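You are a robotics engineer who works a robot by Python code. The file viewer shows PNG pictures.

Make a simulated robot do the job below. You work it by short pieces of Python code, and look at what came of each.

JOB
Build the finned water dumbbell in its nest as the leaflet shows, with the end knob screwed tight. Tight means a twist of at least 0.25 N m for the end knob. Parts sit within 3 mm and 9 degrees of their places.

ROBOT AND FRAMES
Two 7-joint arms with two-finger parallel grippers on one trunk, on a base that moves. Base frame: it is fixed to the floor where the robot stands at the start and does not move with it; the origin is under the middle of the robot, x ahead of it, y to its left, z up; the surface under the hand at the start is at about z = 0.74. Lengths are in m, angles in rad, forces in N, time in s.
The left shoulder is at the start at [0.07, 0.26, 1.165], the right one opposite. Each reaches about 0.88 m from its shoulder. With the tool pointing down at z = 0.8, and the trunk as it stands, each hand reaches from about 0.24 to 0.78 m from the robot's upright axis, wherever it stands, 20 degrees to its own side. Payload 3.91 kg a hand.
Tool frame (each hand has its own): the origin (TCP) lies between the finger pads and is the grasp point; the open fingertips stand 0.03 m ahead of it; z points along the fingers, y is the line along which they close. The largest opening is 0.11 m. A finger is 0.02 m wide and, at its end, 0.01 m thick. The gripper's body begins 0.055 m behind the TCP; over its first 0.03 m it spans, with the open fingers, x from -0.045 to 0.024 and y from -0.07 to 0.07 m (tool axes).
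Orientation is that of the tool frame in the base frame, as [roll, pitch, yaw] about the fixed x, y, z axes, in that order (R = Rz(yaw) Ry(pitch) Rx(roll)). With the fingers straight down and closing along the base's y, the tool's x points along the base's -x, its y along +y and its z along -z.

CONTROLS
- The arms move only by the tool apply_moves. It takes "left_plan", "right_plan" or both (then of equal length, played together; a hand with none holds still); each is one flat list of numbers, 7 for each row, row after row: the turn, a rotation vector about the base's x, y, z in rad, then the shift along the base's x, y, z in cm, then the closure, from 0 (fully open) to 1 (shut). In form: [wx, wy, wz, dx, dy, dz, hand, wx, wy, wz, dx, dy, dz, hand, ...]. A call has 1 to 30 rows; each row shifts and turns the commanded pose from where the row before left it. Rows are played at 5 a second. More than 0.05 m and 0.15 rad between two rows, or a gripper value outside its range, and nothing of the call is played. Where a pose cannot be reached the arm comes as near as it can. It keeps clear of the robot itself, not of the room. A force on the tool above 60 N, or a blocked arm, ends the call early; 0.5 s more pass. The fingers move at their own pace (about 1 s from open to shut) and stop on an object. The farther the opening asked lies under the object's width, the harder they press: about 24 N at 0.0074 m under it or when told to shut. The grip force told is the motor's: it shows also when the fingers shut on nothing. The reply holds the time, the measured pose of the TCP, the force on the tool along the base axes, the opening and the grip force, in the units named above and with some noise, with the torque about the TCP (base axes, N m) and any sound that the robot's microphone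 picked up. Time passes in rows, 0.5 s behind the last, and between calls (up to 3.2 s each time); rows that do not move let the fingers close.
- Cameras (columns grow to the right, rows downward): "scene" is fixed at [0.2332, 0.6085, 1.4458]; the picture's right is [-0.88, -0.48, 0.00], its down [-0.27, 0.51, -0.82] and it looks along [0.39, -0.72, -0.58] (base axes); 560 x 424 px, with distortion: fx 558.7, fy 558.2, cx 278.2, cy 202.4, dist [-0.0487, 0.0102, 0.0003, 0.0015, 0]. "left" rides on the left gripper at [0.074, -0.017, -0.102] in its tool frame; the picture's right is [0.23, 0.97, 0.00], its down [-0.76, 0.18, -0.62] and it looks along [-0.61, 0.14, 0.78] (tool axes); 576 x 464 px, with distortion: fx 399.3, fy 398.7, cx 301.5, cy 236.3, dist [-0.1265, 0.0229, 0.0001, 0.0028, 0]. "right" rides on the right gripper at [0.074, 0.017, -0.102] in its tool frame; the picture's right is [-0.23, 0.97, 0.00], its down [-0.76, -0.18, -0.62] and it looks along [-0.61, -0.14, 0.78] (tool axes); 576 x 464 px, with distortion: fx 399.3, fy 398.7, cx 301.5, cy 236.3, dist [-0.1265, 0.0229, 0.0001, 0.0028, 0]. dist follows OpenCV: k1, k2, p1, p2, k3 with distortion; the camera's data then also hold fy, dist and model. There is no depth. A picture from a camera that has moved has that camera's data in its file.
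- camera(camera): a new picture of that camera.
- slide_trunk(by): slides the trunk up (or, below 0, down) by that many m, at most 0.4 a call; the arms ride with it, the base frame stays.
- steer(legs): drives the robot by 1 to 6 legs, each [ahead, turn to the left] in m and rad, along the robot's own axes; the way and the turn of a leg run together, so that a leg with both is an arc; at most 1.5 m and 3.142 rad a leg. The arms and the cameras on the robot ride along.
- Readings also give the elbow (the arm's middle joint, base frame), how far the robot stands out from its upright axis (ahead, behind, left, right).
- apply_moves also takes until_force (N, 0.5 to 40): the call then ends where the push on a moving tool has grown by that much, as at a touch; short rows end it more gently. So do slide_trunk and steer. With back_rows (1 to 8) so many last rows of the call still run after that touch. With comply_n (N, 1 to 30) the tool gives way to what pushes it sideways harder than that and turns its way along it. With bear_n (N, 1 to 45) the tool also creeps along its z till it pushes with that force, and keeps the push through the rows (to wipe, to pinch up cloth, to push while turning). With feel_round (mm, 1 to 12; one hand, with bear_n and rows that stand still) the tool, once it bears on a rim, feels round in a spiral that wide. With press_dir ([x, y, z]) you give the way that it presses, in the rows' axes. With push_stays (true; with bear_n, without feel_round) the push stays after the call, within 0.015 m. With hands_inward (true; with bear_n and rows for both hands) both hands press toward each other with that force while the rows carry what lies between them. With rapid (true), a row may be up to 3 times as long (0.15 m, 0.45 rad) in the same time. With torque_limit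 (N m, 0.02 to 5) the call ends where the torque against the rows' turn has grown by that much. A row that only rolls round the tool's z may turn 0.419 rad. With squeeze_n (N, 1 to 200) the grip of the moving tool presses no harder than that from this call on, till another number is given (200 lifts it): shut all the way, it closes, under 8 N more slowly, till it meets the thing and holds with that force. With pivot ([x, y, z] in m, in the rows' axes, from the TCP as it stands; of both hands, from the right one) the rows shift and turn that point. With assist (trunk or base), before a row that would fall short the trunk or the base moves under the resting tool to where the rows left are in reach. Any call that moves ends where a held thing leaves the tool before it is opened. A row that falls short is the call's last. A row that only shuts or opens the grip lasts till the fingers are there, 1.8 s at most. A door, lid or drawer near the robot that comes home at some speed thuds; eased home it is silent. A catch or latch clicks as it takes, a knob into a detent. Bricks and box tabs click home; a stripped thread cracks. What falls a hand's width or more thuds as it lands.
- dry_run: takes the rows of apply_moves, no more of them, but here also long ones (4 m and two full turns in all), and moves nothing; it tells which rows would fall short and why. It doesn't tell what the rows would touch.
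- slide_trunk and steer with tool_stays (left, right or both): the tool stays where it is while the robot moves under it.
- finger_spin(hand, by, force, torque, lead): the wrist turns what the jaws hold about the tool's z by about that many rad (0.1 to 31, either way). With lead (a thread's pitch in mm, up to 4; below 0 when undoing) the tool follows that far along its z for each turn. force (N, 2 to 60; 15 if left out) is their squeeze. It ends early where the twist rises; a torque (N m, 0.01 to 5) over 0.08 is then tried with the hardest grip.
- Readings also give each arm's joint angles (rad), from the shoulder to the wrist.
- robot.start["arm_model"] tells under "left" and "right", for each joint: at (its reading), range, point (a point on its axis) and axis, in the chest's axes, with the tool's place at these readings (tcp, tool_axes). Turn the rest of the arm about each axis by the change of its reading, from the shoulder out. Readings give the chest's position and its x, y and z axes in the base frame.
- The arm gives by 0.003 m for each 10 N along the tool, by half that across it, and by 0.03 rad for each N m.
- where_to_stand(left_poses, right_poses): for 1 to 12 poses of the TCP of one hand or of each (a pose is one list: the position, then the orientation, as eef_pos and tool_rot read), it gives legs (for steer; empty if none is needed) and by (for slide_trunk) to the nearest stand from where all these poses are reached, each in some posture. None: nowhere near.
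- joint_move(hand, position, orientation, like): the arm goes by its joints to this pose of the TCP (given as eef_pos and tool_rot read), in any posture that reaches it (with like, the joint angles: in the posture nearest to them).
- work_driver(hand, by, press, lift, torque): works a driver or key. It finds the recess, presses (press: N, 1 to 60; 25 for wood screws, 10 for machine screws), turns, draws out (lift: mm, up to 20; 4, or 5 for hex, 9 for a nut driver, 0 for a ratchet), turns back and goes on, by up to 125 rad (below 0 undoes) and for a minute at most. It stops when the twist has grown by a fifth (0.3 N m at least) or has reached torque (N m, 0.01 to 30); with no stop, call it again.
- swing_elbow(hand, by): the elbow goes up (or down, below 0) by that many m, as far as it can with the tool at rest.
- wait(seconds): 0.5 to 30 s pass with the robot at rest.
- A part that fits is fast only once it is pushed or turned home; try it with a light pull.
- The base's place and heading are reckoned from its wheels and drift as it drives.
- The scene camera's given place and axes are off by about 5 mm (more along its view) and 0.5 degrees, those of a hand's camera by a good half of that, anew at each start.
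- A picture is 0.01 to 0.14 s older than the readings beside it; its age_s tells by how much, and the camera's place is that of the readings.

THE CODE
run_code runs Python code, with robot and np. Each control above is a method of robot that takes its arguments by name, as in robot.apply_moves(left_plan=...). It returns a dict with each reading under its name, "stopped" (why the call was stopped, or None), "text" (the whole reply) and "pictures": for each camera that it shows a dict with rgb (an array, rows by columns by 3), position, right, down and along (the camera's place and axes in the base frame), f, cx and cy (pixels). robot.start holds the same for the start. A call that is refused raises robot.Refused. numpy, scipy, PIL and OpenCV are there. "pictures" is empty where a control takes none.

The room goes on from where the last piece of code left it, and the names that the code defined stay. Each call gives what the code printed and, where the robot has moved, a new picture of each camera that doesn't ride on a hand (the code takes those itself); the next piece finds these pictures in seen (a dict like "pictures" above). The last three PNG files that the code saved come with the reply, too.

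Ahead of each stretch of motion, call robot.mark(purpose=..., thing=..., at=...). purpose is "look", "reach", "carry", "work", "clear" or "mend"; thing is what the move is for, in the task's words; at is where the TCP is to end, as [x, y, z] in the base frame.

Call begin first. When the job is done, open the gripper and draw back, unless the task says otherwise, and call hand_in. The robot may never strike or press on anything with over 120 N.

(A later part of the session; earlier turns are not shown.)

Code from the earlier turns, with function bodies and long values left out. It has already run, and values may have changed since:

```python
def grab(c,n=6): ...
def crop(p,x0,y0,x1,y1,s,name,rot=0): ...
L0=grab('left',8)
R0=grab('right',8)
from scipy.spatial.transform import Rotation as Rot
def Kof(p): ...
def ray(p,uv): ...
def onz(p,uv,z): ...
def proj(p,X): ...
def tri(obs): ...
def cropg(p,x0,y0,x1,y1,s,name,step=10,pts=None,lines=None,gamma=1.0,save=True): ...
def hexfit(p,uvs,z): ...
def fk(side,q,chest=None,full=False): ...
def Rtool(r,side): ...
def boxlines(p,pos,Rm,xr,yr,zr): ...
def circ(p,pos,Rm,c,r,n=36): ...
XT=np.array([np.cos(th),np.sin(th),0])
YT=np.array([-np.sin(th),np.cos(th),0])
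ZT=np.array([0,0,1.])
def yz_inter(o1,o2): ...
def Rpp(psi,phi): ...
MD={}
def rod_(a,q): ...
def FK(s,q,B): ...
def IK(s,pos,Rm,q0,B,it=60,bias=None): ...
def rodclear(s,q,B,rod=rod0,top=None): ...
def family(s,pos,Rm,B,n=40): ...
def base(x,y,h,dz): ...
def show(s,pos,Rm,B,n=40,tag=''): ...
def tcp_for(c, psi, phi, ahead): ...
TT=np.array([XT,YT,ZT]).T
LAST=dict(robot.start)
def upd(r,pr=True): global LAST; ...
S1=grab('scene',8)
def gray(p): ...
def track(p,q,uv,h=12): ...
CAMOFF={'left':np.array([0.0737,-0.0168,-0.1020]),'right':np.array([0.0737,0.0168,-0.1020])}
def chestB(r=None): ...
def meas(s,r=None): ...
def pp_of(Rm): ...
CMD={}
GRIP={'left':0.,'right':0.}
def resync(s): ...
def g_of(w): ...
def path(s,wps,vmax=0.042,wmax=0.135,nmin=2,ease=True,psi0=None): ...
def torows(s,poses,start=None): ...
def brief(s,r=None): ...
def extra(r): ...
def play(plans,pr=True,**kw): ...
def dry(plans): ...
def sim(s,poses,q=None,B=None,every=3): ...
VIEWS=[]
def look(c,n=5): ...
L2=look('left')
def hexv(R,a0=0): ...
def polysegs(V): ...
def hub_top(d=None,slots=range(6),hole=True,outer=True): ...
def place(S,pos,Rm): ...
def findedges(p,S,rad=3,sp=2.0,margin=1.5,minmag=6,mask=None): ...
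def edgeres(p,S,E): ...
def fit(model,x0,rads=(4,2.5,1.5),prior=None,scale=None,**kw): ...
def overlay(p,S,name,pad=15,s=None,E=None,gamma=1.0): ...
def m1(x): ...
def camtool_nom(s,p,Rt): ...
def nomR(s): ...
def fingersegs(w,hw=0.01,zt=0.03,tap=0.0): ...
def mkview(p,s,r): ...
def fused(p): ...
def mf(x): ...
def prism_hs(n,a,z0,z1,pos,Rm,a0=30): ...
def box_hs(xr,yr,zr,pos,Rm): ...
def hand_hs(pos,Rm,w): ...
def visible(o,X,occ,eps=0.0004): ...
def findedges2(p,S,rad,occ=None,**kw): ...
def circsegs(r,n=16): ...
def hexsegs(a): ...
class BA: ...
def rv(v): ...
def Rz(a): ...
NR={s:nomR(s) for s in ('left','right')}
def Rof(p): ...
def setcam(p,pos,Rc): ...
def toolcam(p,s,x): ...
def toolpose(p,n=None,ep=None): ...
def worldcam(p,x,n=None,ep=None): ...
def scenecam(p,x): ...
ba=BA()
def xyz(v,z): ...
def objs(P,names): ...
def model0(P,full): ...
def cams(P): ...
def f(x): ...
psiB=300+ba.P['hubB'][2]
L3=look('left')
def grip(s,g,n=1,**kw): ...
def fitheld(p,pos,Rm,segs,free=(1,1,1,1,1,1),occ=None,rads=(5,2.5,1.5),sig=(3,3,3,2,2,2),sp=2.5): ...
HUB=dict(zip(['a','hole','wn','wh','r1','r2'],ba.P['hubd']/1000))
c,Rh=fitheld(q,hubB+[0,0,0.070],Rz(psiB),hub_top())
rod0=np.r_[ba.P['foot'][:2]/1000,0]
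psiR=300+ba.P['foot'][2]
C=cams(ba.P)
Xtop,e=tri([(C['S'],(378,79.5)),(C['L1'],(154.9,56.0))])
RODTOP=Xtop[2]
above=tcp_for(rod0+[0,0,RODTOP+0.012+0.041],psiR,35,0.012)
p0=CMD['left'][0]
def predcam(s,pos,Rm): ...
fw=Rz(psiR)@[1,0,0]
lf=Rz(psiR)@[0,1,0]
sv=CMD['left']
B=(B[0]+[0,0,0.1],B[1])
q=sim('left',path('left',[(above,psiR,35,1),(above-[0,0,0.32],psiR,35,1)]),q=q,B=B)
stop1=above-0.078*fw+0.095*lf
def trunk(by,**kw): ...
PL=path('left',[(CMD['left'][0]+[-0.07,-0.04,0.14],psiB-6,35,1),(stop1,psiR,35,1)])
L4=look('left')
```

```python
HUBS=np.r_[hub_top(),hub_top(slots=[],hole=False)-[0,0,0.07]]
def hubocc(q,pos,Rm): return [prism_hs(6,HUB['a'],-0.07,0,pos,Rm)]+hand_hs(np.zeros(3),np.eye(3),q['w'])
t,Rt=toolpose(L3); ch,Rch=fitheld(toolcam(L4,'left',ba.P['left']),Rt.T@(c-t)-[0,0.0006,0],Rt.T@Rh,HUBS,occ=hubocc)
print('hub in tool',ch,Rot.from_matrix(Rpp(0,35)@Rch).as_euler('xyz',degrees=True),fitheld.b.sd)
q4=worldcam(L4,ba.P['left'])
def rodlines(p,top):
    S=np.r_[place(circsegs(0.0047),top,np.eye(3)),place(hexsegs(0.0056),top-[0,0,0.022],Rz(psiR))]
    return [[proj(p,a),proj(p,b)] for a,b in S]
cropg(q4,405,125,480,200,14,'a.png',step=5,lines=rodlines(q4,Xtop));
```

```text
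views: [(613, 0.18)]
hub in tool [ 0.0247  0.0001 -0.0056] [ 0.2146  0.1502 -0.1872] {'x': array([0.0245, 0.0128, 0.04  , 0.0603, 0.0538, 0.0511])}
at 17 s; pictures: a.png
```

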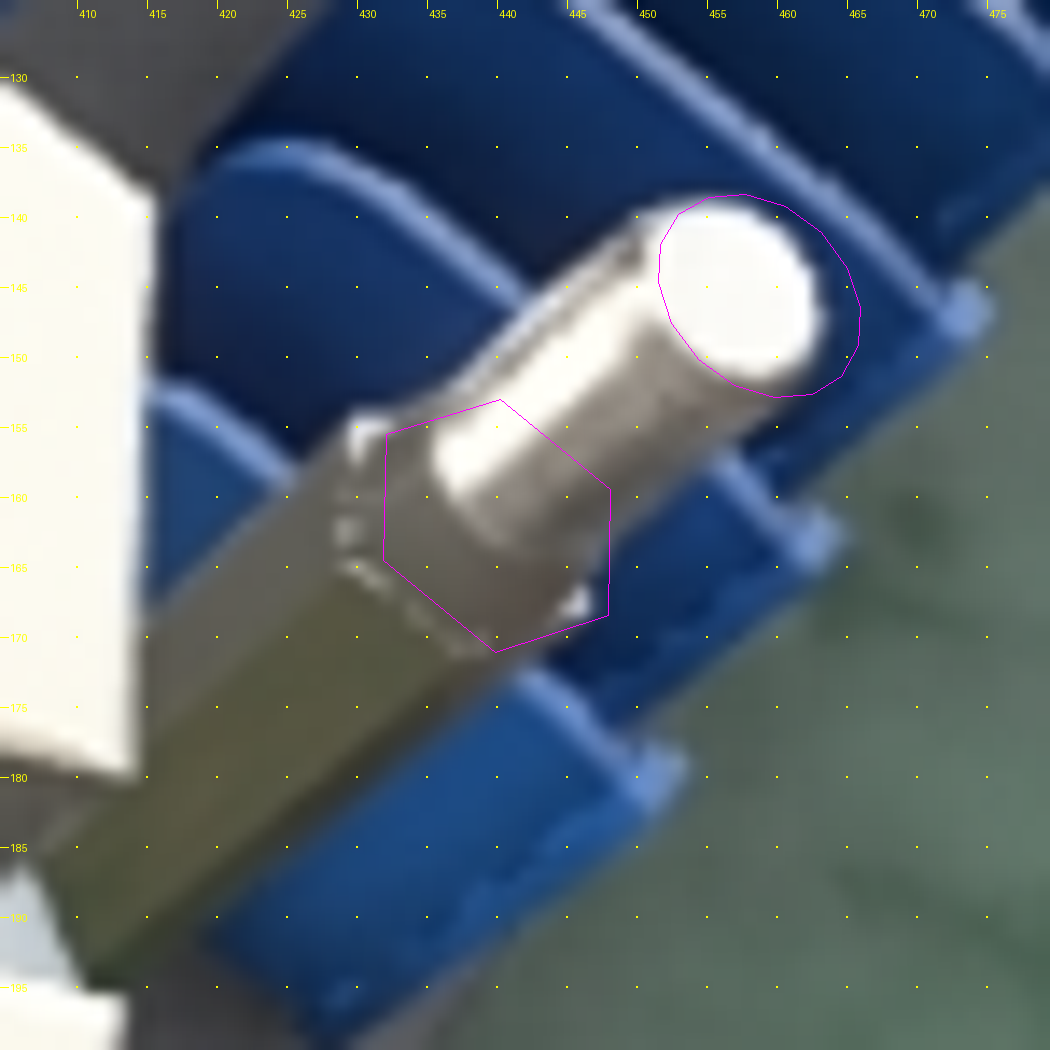

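```python
C=cams(ba.P)
print(tri([(q4,(456.9,145.3)),(C['L1'],(154.9,56.0))]), tri([(q4,(456.9,145.3)),(C['L1'],(154.9,56.0)),(C['S'],(378,79.5))]))
for z in (1.084,1.085,1.086): print(z,onz(q4,(456.9,145.3),z),onz(C['L1'],(154.9,56.0),z))
s='left'; p=L4; t,Rm=fused(p); Rc=Rof(p)@nomR(s).T
print(t,[np.round((a-t)*1000,1) for a in (p['position']-Rc@CAMOFF[s],p['eef'][0],p['fk'][0],p['cmd'][0])],[np.round(np.degrees(Rot.from_matrix(a@Rm.T).as_rotvec()),2) for a in (Rc,p['eef'][1],p['fk'][1],p['cmd'][1])])
for p in (L2,L3):
    t,Rm=fused(p); print(np.round((p['cmd'][0]-t)*1000,1),np.round(np.degrees(Rot.from_matrix(p['cmd'][1]@Rm.T).as_rotvec()),2))
```

```text
(array([ 0.4967, -0.2273,  1.0845]), [array([0. , 0.2]), array([-0.1,  0.1])]) (array([ 0.4965, -0.2271,  1.0852]), [array([ 0.9, -0. ]), array([-0.3,  0.1]), array([-0.3,  0.2])])
1.084 [ 0.4965 -0.2278  1.084 ] [ 0.4967 -0.2273  1.084 ]
1.085 [ 0.4969 -0.227   1.085 ] [ 0.4965 -0.227   1.085 ]
1.086 [ 0.4973 -0.2262  1.086 ] [ 0.4963 -0.2266  1.086 ]
[ 0.5656 -0.1195  1.1456] [array([0.4, 0.3, 0.4]), array([ 0.1, -1. , -0.7]), array([-0.5,  0.7,  0.3]), array([0.4, 0.8, 0.1])] [array([ 0.01, -0.01, -0.04]), array([-0.  ,  0.03, -0.04]), array([-0.01, -0.02,  0.08]), array([-0.24,  0.06, -0.23])]
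[1.7 0.3 0.6] [ 0.19 -0.07 -0.43]
[ 0.1 -0.9  1.3] [ 0.08  0.01 -0.34]
at 17 s; pictures: none, as the robot has not moved
```

```python
rod0=np.array([0.4965,-0.2275,0]); RODTOP=1.0845
def now(s):
    p=look(s,1); VIEWS.pop(); return toolpose(p)
Rgrip=Rpp(0,35.05).T   # hub axes in tool frame
cb=ch+Rgrip@[0,0,-0.07]  # hub bottom centre in tool frame
def aim(s,ptool,target,psi,phi,g,pose=None):
    """commanded pose that puts tool point ptool at target, allowing for the present offset between command and fused reading"""
    t,Rm=pose or now(s); Rw=Rpp(psi,phi)
    return target-Rw@ptool+(CMD[s][0]-t)
t,Rm=toolpose(L4); print('bottom now',t+Rm@cb)
tg=rod0+[0,0,RODTOP+0.008]-Rpp(psiR,35.05)@cb+np.array([0.0004,0.0001,0.0005])
r=play({'left':path('left',[(tg,psiR,35.05,1)],vmax=0.035)})
L5=look('left'); t,Rm=toolpose(L5); print('bottom',t+Rm@cb,pp_of(Rm),np.degrees(Rot.from_matrix(Rm@CMD['left'][1].T).as_rotvec()))
S5=look('scene'); R5=look('right')
cropg(L5,200,60,440,300,4,'a.png',step=20,gamma=0.6); cropg(S5,340,20,420,120,8,'b.png'); cropg(R5,0,0,576,330,2,'c.png',step=20);
```

```text
bottom now [ 0.568  -0.1287  1.099 ]
[left] t=18.9 pos [ 0.4955 -0.2186  1.1401] psi/phi -75.18 35.28 meas-cmd [ 0.9 -0.5  0.5] [ 0.25 -0.06  0.24] fk-cmd [ 2.3 -0.1 -1.2]
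    F [-0.7, -1.2, -0.6] mean None T [0.01, 0.0, -0.01] w 0.0578 24.4 q [1.517, 0.243, -1.777, 2.121, -0.548, -0.752, -1.166] elb_t [0.526 0.332 1.342] chz 1.3658 | stopped: None
   >> left joints allow a turn about the tool's z of: [1.92, -4.363]
bottom [ 0.4981 -0.2275  1.0928] (np.float64(-75.14186075472581), np.float64(35.264883990544696)) [ 0.2402 -0.0684  0.2695]
at 19 s; pictures: scene, a.png, b.png, c.png
```

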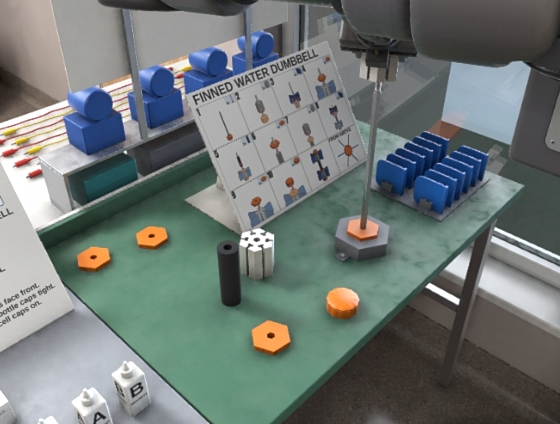

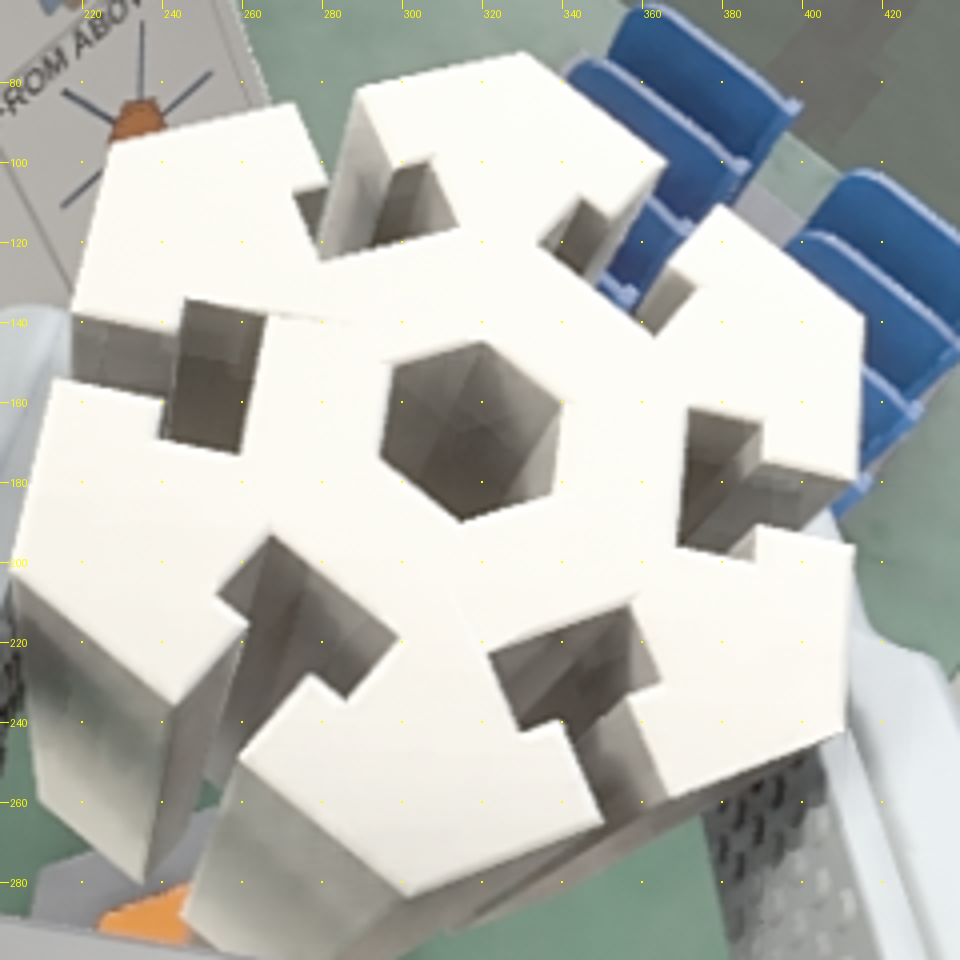

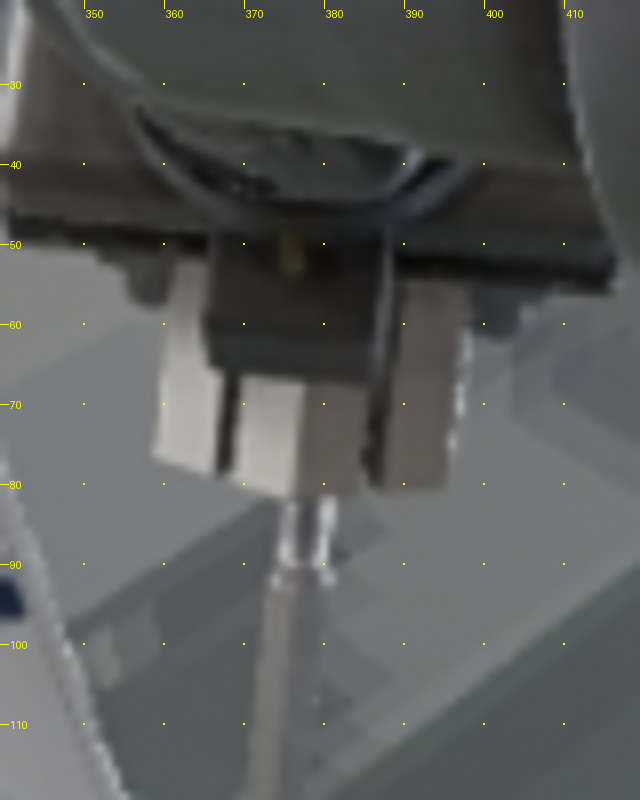

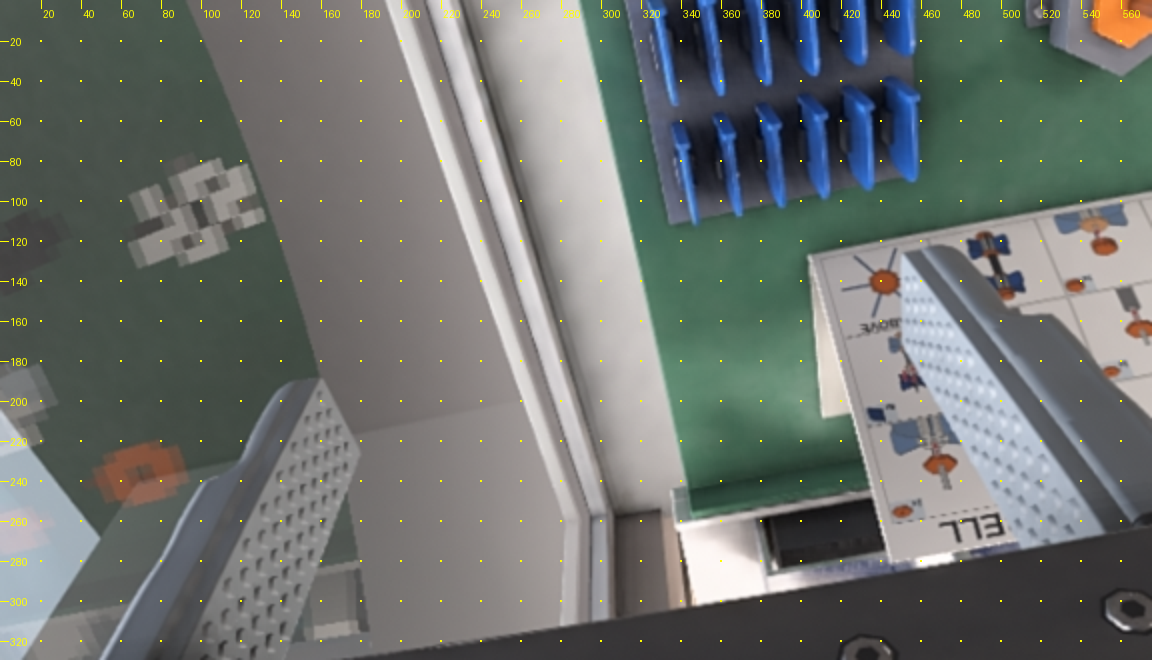

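```python
def nudge(s,d,w=(0,0,0),n=1,g=None,ptool=None,**kw):
    """shift by d (m), turn by w (deg, base axes) about the tool point ptool"""
    p,Rm=CMD[s]; g=GRIP[s] if g is None else g; out=[]; pt=np.zeros(3) if ptool is None else np.array(ptool)
    for i in range(1,n+1):
        R2=rv(np.array(w,float)*i/n)@Rm; out.append((p+Rm@pt-R2@pt+np.array(d)*i/n,R2,g))
    return play({s:out},**kw)
r=nudge('left',[-0.0017,0,-0.005],[-0.24,0.07,-0.27],n=2,ptool=cb)
t,Rm=now('left'); print('bottom',t+Rm@cb,pp_of(Rm))
S5=look('scene'); cropg(S5,340,40,420,120,10,'b.png');
```

```text
[left] t=19.7 pos [ 0.4949 -0.2187  1.1325] psi/phi -75.70 34.71 meas-cmd [ 1.9 -0.8 -2. ] [-0.15  0.09 -0.02] fk-cmd [ 2.2 -0.6 -2.2]
    F [0.0, 1.0, -2.0] mean None T [0.07, -0.01, -0.01] w 0.0578 23.2 q [1.487, 0.253, -1.778, 2.117, -0.51, -0.754, -1.22] elb_t [0.526 0.335 1.33 ] chz 1.3658 | stopped: None
   >> left joints allow a turn about the tool's z of: [1.92, -4.363]
bottom [ 0.4966 -0.2281  1.0861] (np.float64(-75.68119618321866), np.float64(34.65078809186282))
at 20 s; pictures: scene, b.png
```

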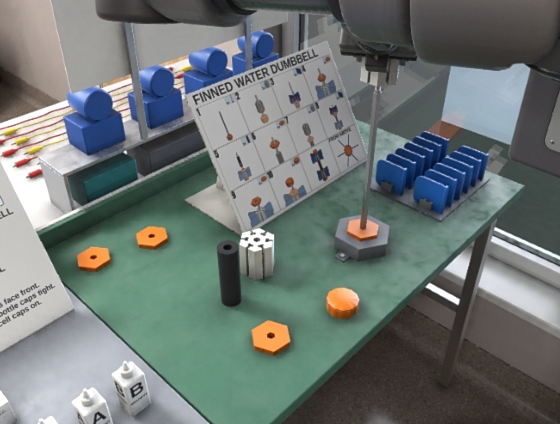

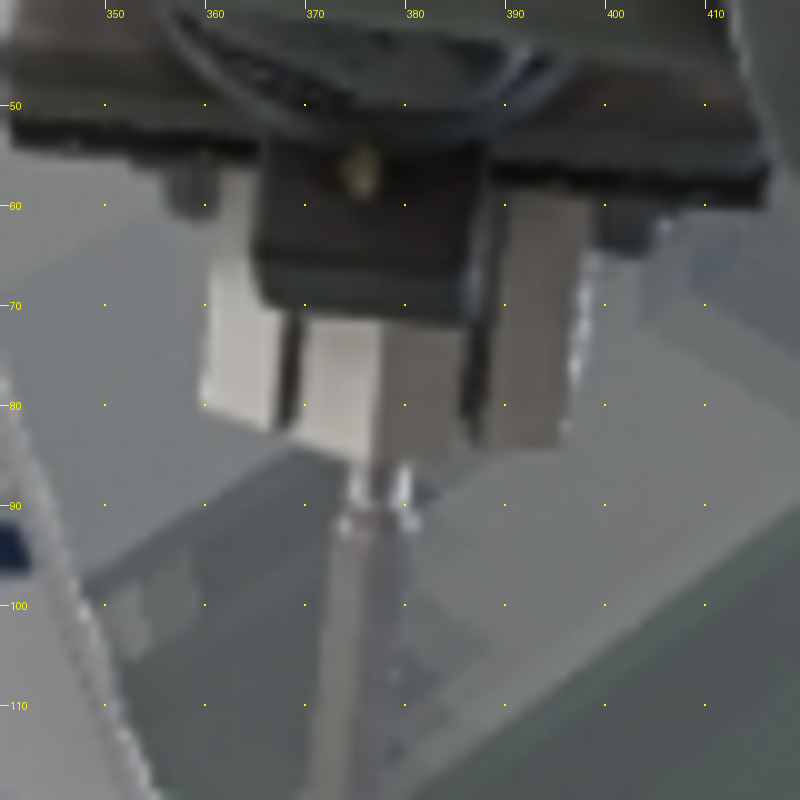

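```python
r=nudge('left',[0,0.0003,-0.04],n=8,until_force=5)
t,Rm=now('left'); print('bottom',t+Rm@cb,pp_of(Rm))
```

```text
[left] t=21.8 pos [ 0.4928 -0.2168  1.0924] psi/phi -75.70 34.71 meas-cmd [-0.2  0.8 -2.1] [-0.15  0.09 -0.02] fk-cmd [ 1.8 -0.2 -2.2]
    F [0.0, 0.3, 0.0] mean None T [0.02, -0.05, 0.01] w 0.0578 24.3 q [1.372, 0.271, -1.808, 2.07, -0.389, -0.775, -1.401] elb_t [0.518 0.345 1.285] chz 1.3658 | stopped: None
   >> left joints allow a turn about the tool's z of: [1.92, -4.712]
bottom [ 0.4957 -0.2271  1.0464] (np.float64(-75.65217405413723), np.float64(34.66713067344344))
at 22 s; pictures: scene
```

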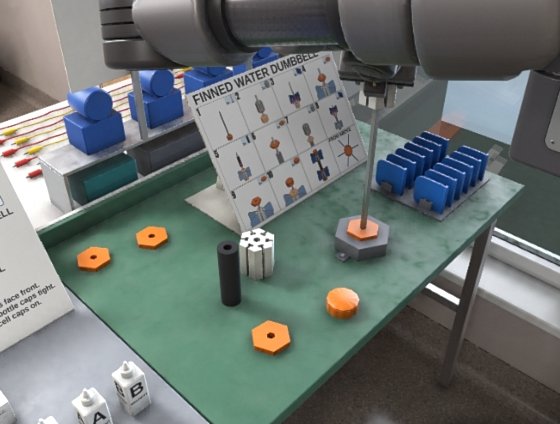

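```python
r=nudge('left',[0.0003,0,-0.255],w=0.3*lf,n=15,ptool=(ch+cb)/2)
t,Rm=now('left'); print('bottom',t+Rm@cb,pp_of(Rm))
if not r['stopped'] and np.linalg.norm(r['left_contact_force'])<6:
    r=nudge('left',[0,0,-0.020],n=8,until_force=4)
    t,Rm=now('left'); print('bottom',t+Rm@cb,pp_of(Rm))
L6=look('left'); cropg(L6,0,0,576,330,2.4,'a.png',step=20);
```

```text
[left] t=25.1 pos [ 0.4931 -0.2178  0.8389] psi/phi -75.58 35.17 meas-cmd [-0.2 -0.1 -0.7] [ 0.04 -0.03  0.1 ] fk-cmd [ 0.6  0.3 -1.5]
    F [3.2, -0.2, -0.9] mean None T [0.0, -0.14, 0.02] w 0.0578 24.1 q [0.888, 0.183, -2.03, 1.435, 0.213, -0.433, -2.005] elb_t [0.44  0.31  1.116] chz 1.3651 | stopped: None
   >> left joints allow a turn about the tool's z of: [1.396, -4.712]
bottom [ 0.4959 -0.2269  0.7924] (np.float64(-75.51815720759045), np.float64(35.14458493790684))
[left] t=27.2 pos [ 0.4941 -0.2185  0.8258] psi/phi -75.72 34.77 meas-cmd [ 0.8 -0.8  6.2] [-0.33 -0.2  -0.03] fk-cmd [1.3 0.8 4.7]
    F [0.4, -0.4, 0.5] mean None T [-0.05, -0.04, 0.0] w 0.0578 23.7 q [0.874, 0.166, -2.053, 1.381, 0.241, -0.4, -2.0] elb_t [0.433 0.305 1.111] chz 1.3638 | stopped: stopped in row 8 (left hand): the force on the tool changed by as much as was asked; the commanded pose now lies on the row's line, as far along as the tool got
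   >> left joints allow a turn about the tool's z of: [1.396, -4.712]
   >> stopped in row 8 (left hand): the force on the tool changed by as much as was asked; the commanded pose now lies on the row's line, as far along as the tool got
bottom [ 0.4962 -0.2272  0.7788] (np.float64(-75.63625725595047), np.float64(34.82384567165589))
at 27 s; pictures: scene, a.png
```

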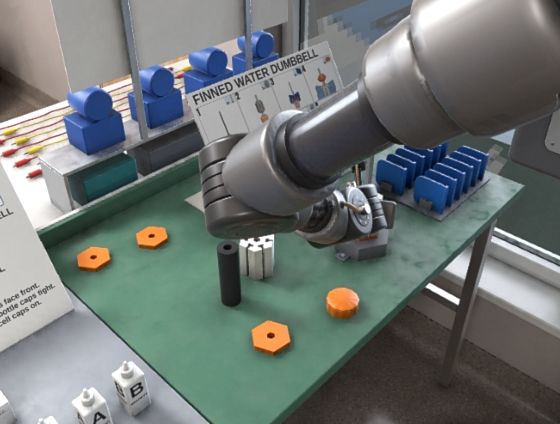

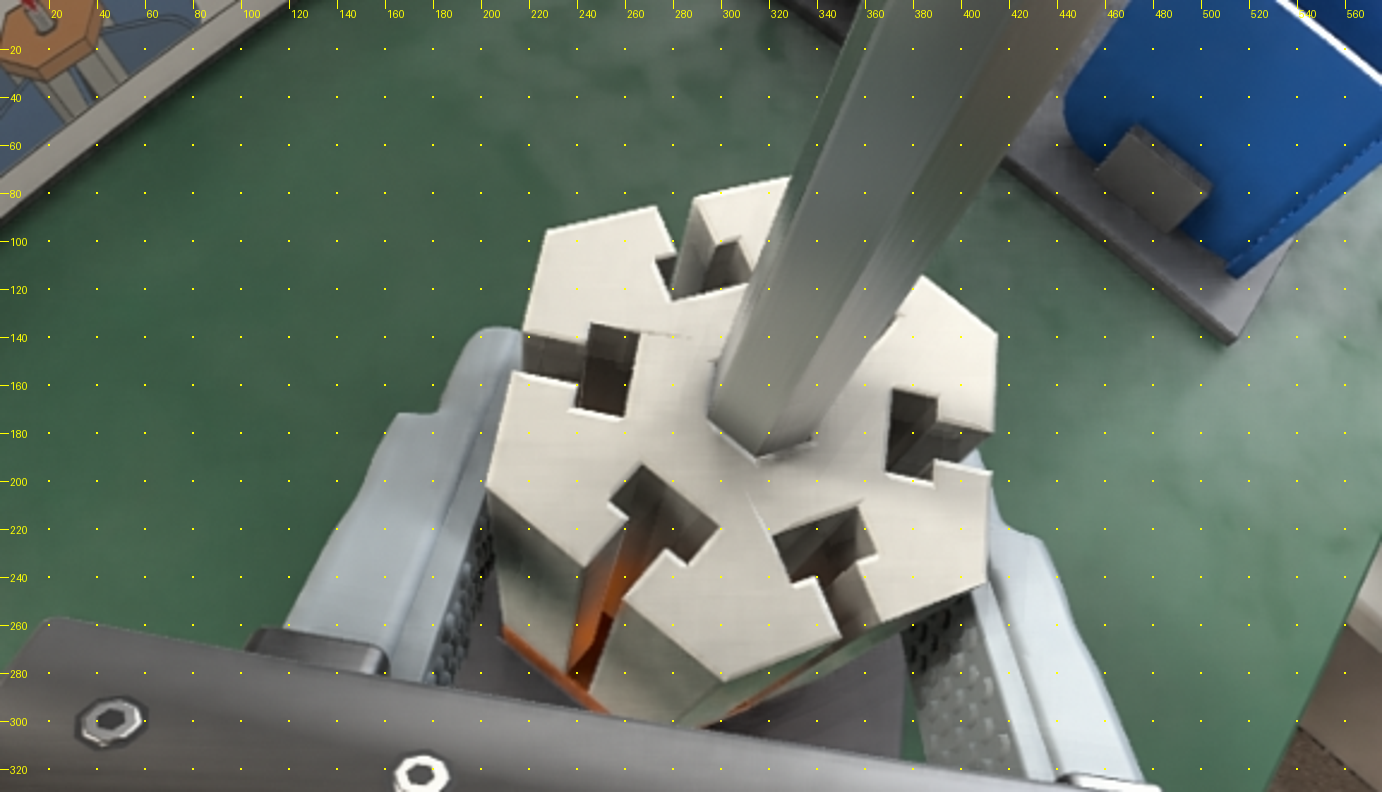

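```python
q=toolcam(L2,'left',ba.P['left'])
for uv in [(175.5,130),(165,128.5),(150,128.5),(126,158),(107,161),(40,245)]:
    d=ray(q,uv); X=q['position']+d*(0.01-q['position'][0])/d[0]; print(uv,'thick',-X[1]-L2['w']/2,'z',X[2])
resync('right')
def T3(x,y,z): return x*XT+y*YT+z*ZT
print(np.array([0.4761,-0.4198,0])@TT,np.array([0.4289,-0.5928,0])@TT)
LEAN=98.
fin1=np.array([0.476,-0.420,0.8145]); fdir=Rz(-15.3)@[1,0,0]; fside=Rz(-15.3)@[0,1,0]
def fin_tcp(bead,psi,out=0.052,down=0.008): return np.array(bead)+out*(Rz(psi)@[1,0,0])-[0,0,down]
g1=fin_tcp(fin1,-15.3)
PR=path('right',[(g1+[-0.02,-0.03,0.26],300,95,0.3),(g1+[0,0,0.075],344.7,LEAN,0.5)],psi0=165)
q=sim('right',PR)
def orbit(psi_from,psi_to,r,z,g,step=30):
    n=max(1,int(np.ceil(abs(psi_to-psi_from)/step))); return [(rod0+r*(Rz(a)@[1,0,0])+[0,0,z],a,LEAN,g) for a in np.linspace(psi_from,psi_to,n+1)]
def simq(s,poses,q,B=None):
    B=B or chestB(); cl=[];ok_=True;lo,hi=MD[s][4].T;mg=9;ey=0
    for p,Rm,g in poses:
        q,ok=IK(s,p,Rm,q,B); ok_&=ok; cl.append(rodclear(s,q,B,rod0)); mg=min(mg,np.minimum(q-lo,hi-q).min()); ey=min(ey,FK(s,q,B)[2][3]@YT)
    return q,ok_,np.min(cl,0),mg,ey
sv=CMD['right']
for i,psi in enumerate((-45.4,14.6,74.6,134.6,-105.4,-165.4)):
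    g=fin_tcp(fin1-0.036*i*fside,-15.3); CMD['right']=(g,Rpp(-15.3,LEAN))
    slot=rod0+0.0707*(Rz(psi)@[1,0,0])+[0,0,0.84]
    if psi>-60: w=[(g+[0,0,0.06],-15.3,LEAN,1)]+[(rod0+T3(0.095,-0.075,0.93),-25,LEAN,1)]*(psi>0)+(orbit(0,psi-25,0.10,0.93,1) if psi>30 else [])
    else: w=[(g+[0,0,0.07],-20,LEAN,1)]+(orbit(-105,psi+25,0.11,0.93,1) if psi<-150 else [])
    P_=path('right',w+[(slot+[0,0,0.085],psi,LEAN,1)]); P2=[(slot+[0,0,z],Rpp(psi,LEAN),1) for z in np.linspace(0.085,0,5)]
    q,ok,c1,m1_,e1=simq('right',[(g,Rpp(-15.3,LEAN),1)]+P_,q); q,ok2,c2,m2_,e2=simq('right',P2,q)
    print(psi,len(P_),ok,ok2,c1,c2,'margin %.2f %.2f elbow y %.2f'%(m1_,m2_,e1),np.round(q,2))
    q,*_=simq('right',P2[::-1]+P_[::-1],q)
CMD['right']=sv
```

```text
(175.5, 130) thick 0.0015912903080871066 z 0.02938100285837983
(165, 128.5) thick 0.005366167732926093 z 0.02897123067733101
(150, 128.5) thick 0.010214368533243479 z 0.026723083338083653
(126, 158) thick 0.010710294669807774 z 0.0036540735562934773
(107, 161) thick 0.015323079115505893 z -9.855847454530442e-05
(40, 245) thick 0.015540484243508991 z -0.0404461809437518
[ 0.5685 -0.2823  0.    ] [ 0.5677 -0.4616  0.    ]
0 True [ 0.464 -0.493  1.343] [-0.14  2.29  0.27  1.92 -1.36  0.68  2.08] elb [ 0.22 -0.53  1.61] j5 [ 0.44 -0.45  1.59] clr 0.503
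3 True [ 0.502 -0.454  1.32 ] [-0.29  2.34  0.35  1.94 -1.21  0.65  1.85] elb [ 0.26 -0.51  1.62] j5 [ 0.47 -0.42  1.57] clr 0.455
6 True [ 0.534 -0.419  1.283] [-0.44  2.39  0.41  1.94 -1.07  0.59  1.59] elb [ 0.3  -0.5   1.61] j5 [ 0.5  -0.4   1.54] clr 0.403
9 True [ 0.562 -0.387  1.234] [-0.61  2.44  0.44  1.93 -0.93  0.51  1.3 ] elb [ 0.34 -0.48  1.59] j5 [ 0.53 -0.37  1.49] clr 0.349
12 True [ 0.584 -0.358  1.177] [-0.78  2.51  0.45  1.89 -0.8   0.44  0.97] elb [ 0.39 -0.46  1.57] j5 [ 0.56 -0.36  1.44] clr 0.295
15 True [ 0.601 -0.333  1.113] [-0.98  2.57  0.5   1.81 -0.73  0.38  0.61] elb [ 0.44 -0.44  1.52] j5 [ 0.58 -0.34  1.38] clr 0.245
18 False [ 0.612 -0.311  1.045] [-1.15  2.57  0.58  1.75 -0.73  0.3   0.19] elb [ 0.46 -0.44  1.47] j5 [ 0.6  -0.33  1.32] clr 0.212
19 False [ 0.614 -0.304  1.017] [-1.15  2.57  0.52  1.78 -0.65  0.27  0.08] elb [ 0.46 -0.44  1.47] j5 [ 0.59 -0.34  1.31] clr 0.211
20 False [ 0.617 -0.298  0.985] [-1.15  2.57  0.46  1.81 -0.57  0.24 -0.05] elb [ 0.46 -0.44  1.47] j5 [ 0.58 -0.34  1.29] clr 0.211
21 False [ 0.619 -0.293  0.951] [-1.15  2.57  0.41  1.83 -0.5   0.2  -0.17] elb [ 0.46 -0.44  1.47] j5 [ 0.57 -0.35  1.29] clr 0.212
22 False [ 0.62  -0.287  0.915] [-1.15  2.57  0.36  1.85 -0.45  0.17 -0.31] elb [ 0.46 -0.45  1.47] j5 [ 0.56 -0.36  1.28] clr 0.215
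23 False [ 0.62  -0.284  0.892] [-1.15  2.57  0.34  1.87 -0.43  0.15 -0.39] elb [ 0.46 -0.45  1.47] j5 [ 0.56 -0.36  1.27] clr 0.217
24 False [ 0.62  -0.283  0.882] [-1.15  2.57  0.34  1.88 -0.43  0.14 -0.43] elb [ 0.46 -0.45  1.47] j5 [ 0.55 -0.36  1.27] clr 0.216
-45.4 8 False False [0.248  0.1996 0.1678 0.1539] [0.2532 0.2045 0.1714 0.1564] margin 0.00 0.00 elbow y -0.45 [-1.15  2.57  0.33  2.   -0.22  0.05  0.13]
14.6 13 False False [0.2515 0.1997 0.1625 0.1441] [0.2461 0.1935 0.1589 0.1429] margin 0.00 0.00 elbow y -0.45 [-1.15  2.57  0.45  2.01 -0.32  0.03 -0.92]
74.6 22 False False [0.2395 0.1808 0.1409 0.1207] [0.2362 0.1788 0.1405 0.1207] margin 0.00 0.00 elbow y -0.45 [-1.15  2.57  0.47  2.13 -0.34 -0.14 -1.94]
134.6 30 False False [0.2333 0.1732 0.1314 0.1093] [0.2339 0.1786 0.1411 0.123 ] margin 0.00 0.00 elbow y -0.45 [-1.15  2.57  0.36  2.26 -0.24 -0.31 -2.99]
-105.4 15 False False [0.237  0.1844 0.1519 0.1378] [0.2339 0.181  0.148  0.1337] margin 0.00 0.00 elbow y -0.45 [-1.15  2.57  0.49  2.15 -0.48 -0.12  1.31]
-165.4 23 False False [0.2388 0.1914 0.1601 0.1459] [0.2429 0.1925 0.1601 0.1459] margin 0.00 0.00 elbow y -0.45 [-1.15  2.57  0.23  2.25 -0.12 -0.32  2.19]
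at 27 s; pictures: none, as the robot has not moved
```

```python
def onplane(p,uv,n,d0):
    d=ray(p,uv); return p['position']+d*(d0-p['position']@n)/(d@n)
q5=worldcam(L5,ba.P['left']); Sc=scenecam(S1,ba.P['scene'])
cropg(L4,440,0,576,320,3.5,'a.png',step=20,gamma=0.8); cropg(L5,400,0,576,320,3.5,'b.png',step=20,gamma=0.8)
print(onplane(q4,(505,171),YT,-0.758)@TT)
qa=np.array(LAST['right_joint angles']); qb=np.array([1.05,0.45,-1.85,1.1,-0.95,-0.1,-0.85]); B=chestB()
qb,ok=IK('right',g1+[0,0,0.075],Rpp(-15.3,LEAN),qb,B); print(qb,ok)
for s_ in np.linspace(0,1,11):
    t,Rt,pts,_=FK('right',qa+(qb-qa)*s_,B); print(np.round(t@TT,2),'elbow',np.round(pts[3]@TT,2),'j5',np.round(pts[4]@TT,2),np.round(Rt[:,2]@TT,2))
```

```text
[ 0.2648 -0.758   0.3891]
[ 1.2756  0.4786 -1.8381  1.156  -1.2051  0.0075 -0.8713] True
[ 0.46 -0.5   1.34] elbow [ 0.21 -0.53  1.61] j5 [ 0.43 -0.46  1.59] [ 0.  0. -1.]
[ 0.44 -0.55  1.3 ] elbow [ 0.18 -0.58  1.55] j5 [ 0.41 -0.54  1.55] [ 0.07  0.12 -0.99]
[ 0.43 -0.58  1.23] elbow [ 0.16 -0.61  1.49] j5 [ 0.4  -0.61  1.49] [ 0.11  0.23 -0.97]
[ 0.43 -0.59  1.15] elbow [ 0.16 -0.62  1.42] j5 [ 0.4  -0.64  1.41] [ 0.11  0.34 -0.93]
[ 0.44 -0.56  1.07] elbow [ 0.18 -0.63  1.35] j5 [ 0.42 -0.65  1.32] [ 0.09  0.42 -0.9 ]
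[ 0.46 -0.52  1.  ] elbow [ 0.22 -0.62  1.3 ] j5 [ 0.45 -0.62  1.24] [ 0.03  0.48 -0.87]
[ 0.48 -0.46  0.94] elbow [ 0.27 -0.59  1.25] j5 [ 0.49 -0.57  1.18] [-0.05  0.5  -0.86]
[ 0.51 -0.4   0.9 ] elbow [ 0.33 -0.56  1.23] j5 [ 0.54 -0.51  1.14] [-0.14  0.46 -0.88]
[ 0.54 -0.35  0.88] elbow [ 0.39 -0.51  1.22] j5 [ 0.59 -0.43  1.13] [-0.2   0.36 -0.91]
[ 0.57 -0.31  0.87] elbow [ 0.44 -0.46  1.23] j5 [ 0.63 -0.36  1.13] [-0.21  0.2  -0.96]
[ 0.62 -0.28  0.88] elbow [ 0.48 -0.4   1.25] j5 [ 0.66 -0.28  1.15] [-0.14  0.   -0.99]
at 27 s; pictures: a.png, b.png
```

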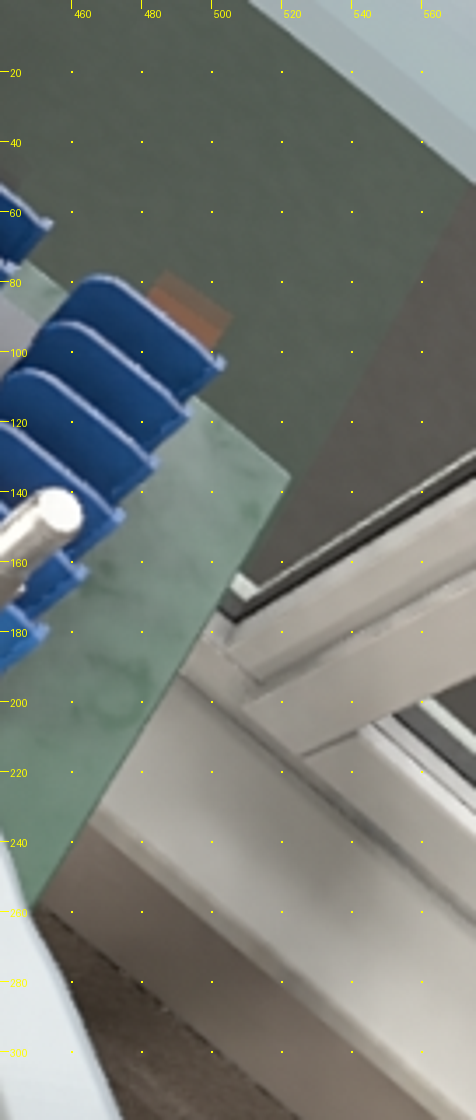

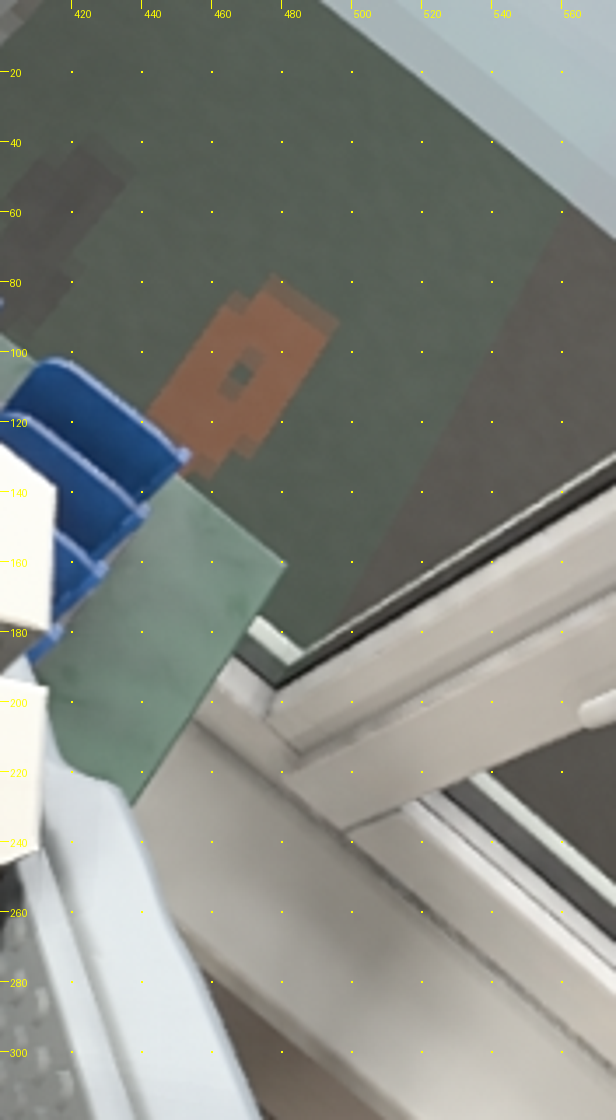

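```python
def yz_multi(obs):
    A=[];b=[]
    for p,uv in obs:
        d=ray(p,uv); n=np.cross(d,XT); n/=np.linalg.norm(n); A.append([n@YT,n[2]]); b.append(n@p['position'])
    x=np.linalg.lstsq(A,b,rcond=None)[0]; return x,np.array(A)@x-b
print('sill back',yz_multi([(Sc,(490,254.5)),(Sc,(559,288.5)),(q4,(491,192)),(q4,(574,262)),(q5,(456,206)),(q5,(574,304))]))
print('sill front',yz_multi([(Sc,(445,268)),(Sc,(559,331)),(q4,(467,231)),(q4,(574,318)),(q5,(452,266)),(q5,(515,319))]))
for a,b in [((526,215),(498,238)),((506,177),(478.5,196)),((512,169),(485,189)),((514,194),(486,214))]:
    X,e=tri([(q4,a),(q5,b)]); print(X@TT,e)
print(onplane(q5,(566,204),YT,-0.78)@TT)
qr=worldcam(R0,ba.P['right'],ep=ba.P['ep'])
print([ (y,np.round(proj(qr,T3(0.6,y,z)),0)) for y,z in ((-0.83,0.25),(-0.85,0.25),(-0.8,0.27))])
```

```text
sill back (array([-0.6756,  0.3798]), array([-0.0007,  0.0011, -0.    , -0.0012,  0.0017, -0.0009]))
sill front (array([-0.5246,  0.3836]), array([-0.0036,  0.0049,  0.001 , -0.0049,  0.0003,  0.0024]))
[ 0.1847 -0.6164  0.4678] [array([0.5, 0.5]), array([-0.5, -0.6])]
[ 0.2653 -0.7096  0.425 ] [array([0.2, 0.3]), array([-0.2, -0.3])]
[ 0.272  -0.7143  0.4566] [array([0.6, 0.8]), array([-0.7, -0.8])]
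[ 0.2275 -0.6724  0.4358] [array([0.1, 0.2]), array([-0.1, -0.2])]
[ 0.0984 -0.78    0.5277]
[(-0.83, array([118.,  35.])), (-0.85, array([110.,  36.])), (-0.8, array([127.,  37.]))]
at 27 s; pictures: none, as the robot has not moved
```

```python
B0=chestB(); B18=(B0[0],Rz(18)@B0[1])
tgt=g1*[1,1,0]+T3(-0.01,-0.03,1.15)
for seed in ([1.9,0.6,-2.1,1.7,-1.0,0.3,-0.7],):
    qb,ok=IK('right',tgt,Rpp(-15.3,LEAN),seed,B18); print(qb,ok)
for s_ in np.linspace(0,1,11):
    t,Rt,pts,_=FK('right',qa+(qb-qa)*s_,B18); print(np.round(t@TT,2),'elbow',np.round(pts[3]@TT,3),'j5',np.round(pts[4]@TT,2),np.round(Rt[:,2]@TT,2))
q=qb
for a in np.linspace(18,0,7): q,ok=IK('right',tgt,Rpp(-15.3,LEAN),q,(B0[0],Rz(a)@B0[1]))
print(q,ok)
def simtrips(q,B,zoff=0,row=0,psis=(-45.4,14.6,74.6,134.6,-105.4,-165.4)):
    sv=CMD['right']
    for i,psi in enumerate(psis):
        g=fin_tcp(fin1-0.036*i*fside-row*0.099*fdir,-15.3); CMD['right']=(g,Rpp(-15.3,LEAN))
        slot=rod0+0.0707*(Rz(psi)@[1,0,0])+[0,0,0.84+zoff]; zh=0.93+zoff
        if psi>-60: w=[(g+[0,0,0.06+zoff*0.5],-15.3,LEAN,1)]+[(rod0+T3(0.095,-0.075,zh),-25,LEAN,1)]*(psi>0)+(orbit(0,psi-25,0.10,zh,1) if psi>30 else [])
        else: w=[(g+[0,0,0.07+zoff*0.5],-20,LEAN,1)]+(orbit(-105,psi+25,0.11,zh,1) if psi<-150 else [])
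        P_=path('right',w+[(slot+[0,0,0.085],psi,LEAN,1)]); P2=[(slot+[0,0,z],Rpp(psi,LEAN),1) for z in np.linspace(0.085,0,5)]
        q,ok,c1,m1_,e1=simq('right',[(g,Rpp(-15.3,LEAN),1)]+P_,q,B); q,ok2,c2,m2_,e2=simq('right',P2,q,B)
        print(psi,len(P_),ok,ok2,np.round(c1,3),np.round(c2,3),'margin %.2f %.2f elbow y %.2f'%(m1_,m2_,e1),np.round(q,2))
        q,*_=simq('right',P2[::-1]+P_[::-1],q,B)
    CMD['right']=sv
q,*_=simq('right',[(tgt+(g1-tgt)*s_,Rpp(-15.3,LEAN),0) for s_ in np.linspace(0,1,8)],q); print(q)
simtrips(q,B0)
```

```text
[ 2.1929  1.1316 -2.2623  1.9587 -1.4382  0.3105 -0.5145] True
[ 0.6  -0.36  1.34] elbow [ 0.371 -0.467  1.609] j5 [ 0.56 -0.33  1.59] [-0.  0. -1.]
[ 0.57 -0.41  1.32] elbow [ 0.331 -0.512  1.576] j5 [ 0.54 -0.4   1.57] [ 0.02  0.09 -1.  ]
[ 0.55 -0.44  1.28] elbow [ 0.306 -0.547  1.53 ] j5 [ 0.52 -0.46  1.54] [ 0.02  0.19 -0.98]
[ 0.54 -0.45  1.23] elbow [ 0.299 -0.569  1.478] j5 [ 0.52 -0.49  1.49] [ 0.    0.29 -0.96]
[ 0.54 -0.43  1.18] elbow [ 0.309 -0.58   1.429] j5 [ 0.53 -0.49  1.44] [-0.04  0.37 -0.93]
[ 0.54 -0.4   1.15] elbow [ 0.334 -0.578  1.39 ] j5 [ 0.55 -0.48  1.4 ] [-0.09  0.43 -0.9 ]
[ 0.55 -0.36  1.12] elbow [ 0.369 -0.567  1.366] j5 [ 0.57 -0.45  1.37] [-0.15  0.43 -0.89]
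[ 0.56 -0.32  1.11] elbow [ 0.408 -0.549  1.361] j5 [ 0.59 -0.41  1.36] [-0.2   0.39 -0.9 ]
[ 0.58 -0.3   1.11] elbow [ 0.444 -0.527  1.376] j5 [ 0.61 -0.36  1.37] [-0.22  0.3  -0.93]
[ 0.59 -0.3   1.12] elbow [ 0.471 -0.504  1.408] j5 [ 0.62 -0.33  1.39] [-0.2   0.16 -0.97]
[ 0.61 -0.31  1.15] elbow [ 0.483 -0.482  1.454] j5 [ 0.63 -0.3   1.41] [-0.14  0.   -0.99]
[ 1.9953  0.6086 -2.1703  1.6468 -1.283   0.4341 -0.6061] True
[ 1.2739  0.3187 -2.2921  0.9826 -0.8239  0.262  -0.7447]
-45.4 8 True True [0.086 0.05  0.043 0.044] [0.043 0.046 0.043 0.044] margin 0.27 0.39 elbow y -0.38 [ 1.28  0.19 -2.06  1.16 -0.96  0.08 -0.02]
14.6 13 True True [0.081 0.05  0.043 0.043] [0.018 0.045 0.043 0.044] margin 0.27 0.25 elbow y -0.40 [ 1.33 -0.13 -2.32  0.98 -0.94  0.25 -0.85]
74.6 22 True True [0.089 0.05  0.043 0.044] [0.036 0.046 0.043 0.044] margin 0.16 0.06 elbow y -0.41 [ 1.42 -0.27 -2.51  1.3  -0.8   0.08 -1.47]
134.6 30 True True [0.083 0.05  0.044 0.044] [0.03  0.043 0.043 0.044] margin 0.01 0.00 elbow y -0.43 [ 1.46 -0.21 -2.56  1.69 -0.72 -0.31 -2.31]
-105.4 15 True True [0.094 0.05  0.044 0.044] [0.063 0.046 0.043 0.044] margin 0.28 0.28 elbow y -0.48 [ 1.09  0.49 -1.76  1.57 -1.02 -0.34  0.99]
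-165.4 23 True True [0.061 0.05  0.044 0.044] [0.022 0.031 0.043 0.044] margin 0.05 0.05 elbow y -0.49 [ 0.98  0.43 -1.7   1.79 -1.17 -0.7   2.28]
at 27 s; pictures: none, as the robot has not moved
```

```python
p0=CMD['left'][0].copy()
obs=rod0-0.26*fw+[0,0,0.945]
PL=[(p0,CMD['left'][1],0.22)]*2
GRIP['left']=0.22
PL+=path('left',[(p0-0.06*fw+[0,0,0.025],psiR,33,0.15),(obs,psiR,6,0.1)],vmax=0.035,wmax=0.1)
dry({'left':PL}); sim('left',PL)
print(proj(predcam('left',obs,Rpp(psiR,6)),np.array([rod0+[0,0,0.848],rod0+[0,0,0.93],rod0+[0,0,0.777]])))
```

```text
12 rows: every row is in reach
0 True [ 0.534 -0.083  0.826] [ 0.88  0.16 -2.05  1.38  0.24 -0.4  -2.  ] elb [0.43 0.31 1.11] j5 [0.45 0.12 0.96] clr 0.051
3 True [ 0.511 -0.042  0.845] [ 0.89  0.29 -2.09  1.58  0.33 -0.46 -2.08] elb [0.43 0.35 1.12] j5 [0.43 0.17 0.97] clr 0.099
6 True [0.465 0.038 0.887] [ 0.85  0.53 -2.17  1.85  0.6  -0.38 -2.33] elb [0.4  0.44 1.13] j5 [0.36 0.26 0.99] clr 0.198
9 True [0.422 0.114 0.932] [ 0.75  0.76 -2.22  1.96  0.85 -0.01 -2.52] elb [0.34 0.51 1.14] j5 [0.29 0.34 0.98] clr 0.294
11 True [0.41  0.135 0.945] [ 0.71  0.81 -2.23  1.95  0.92  0.13 -2.54] elb [0.32 0.53 1.14] j5 [0.27 0.36 0.98] clr 0.319
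[[284.5068 115.4562]
 [303.9876  31.2416]
 [271.5016 173.3395]]
at 27 s; pictures: scene
```

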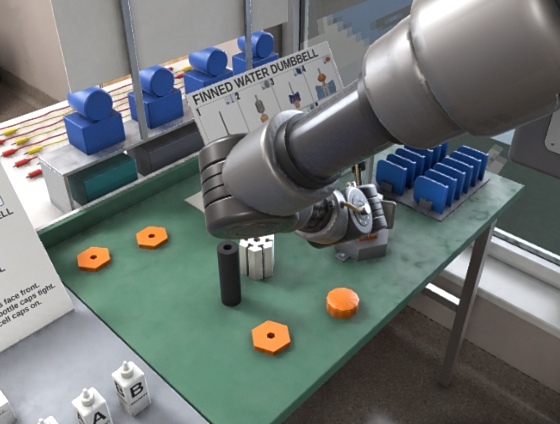

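```python
robot.mark(purpose='clear',thing='hub',at=[float(v) for v in obs])
GRIP['left']=1.0
r=play({'left':PL})
L7=look('left')
q7=worldcam(L7,ba.P['left'])
def rodocc(q,pos,Rm): return [prism_hs(6,HUB['a'],-0.07,0,pos,Rm),prism_hs(6,0.0075,0,0.25,pos,Rm)]+hand_hs(*toolpose(q),q['w'])
c7,R7=fitheld(q7,rod0+[0,0,0.848],Rz(psiR),HUBS,occ=rodocc,free=(1,1,1,0,0,1)); print(c7,Rot.from_matrix(R7).as_euler('xyz',degrees=True))
cropg(L7,200,60,400,230,6,'a.png',pts=fitheld.b.Es[0][:,2:]);
```

```text
[left] t=30.3 pos [0.4312 0.0255 0.9459] psi/phi -75.30 6.63 meas-cmd [0.2 1.4 0.9] [0.53 0.46 0.11] fk-cmd [-2.9 -0.2  1.9]
    F [0.9, -0.5, 0.1] mean None T [-0.03, 0.02, 0.0] w 0.0989 0.0 q [0.649, 0.841, -2.126, 1.965, 0.833, 0.138, -2.553] elb_t [0.307 0.537 1.138] chz 1.3664 | stopped: None
   >> left joints allow a turn about the tool's z of: [0.524, -5.585]
views: [(102, 0.11)]
[ 0.4972 -0.2285  0.8489] [  0.      -0.     -75.8472]
at 30 s; pictures: scene, a.png
```

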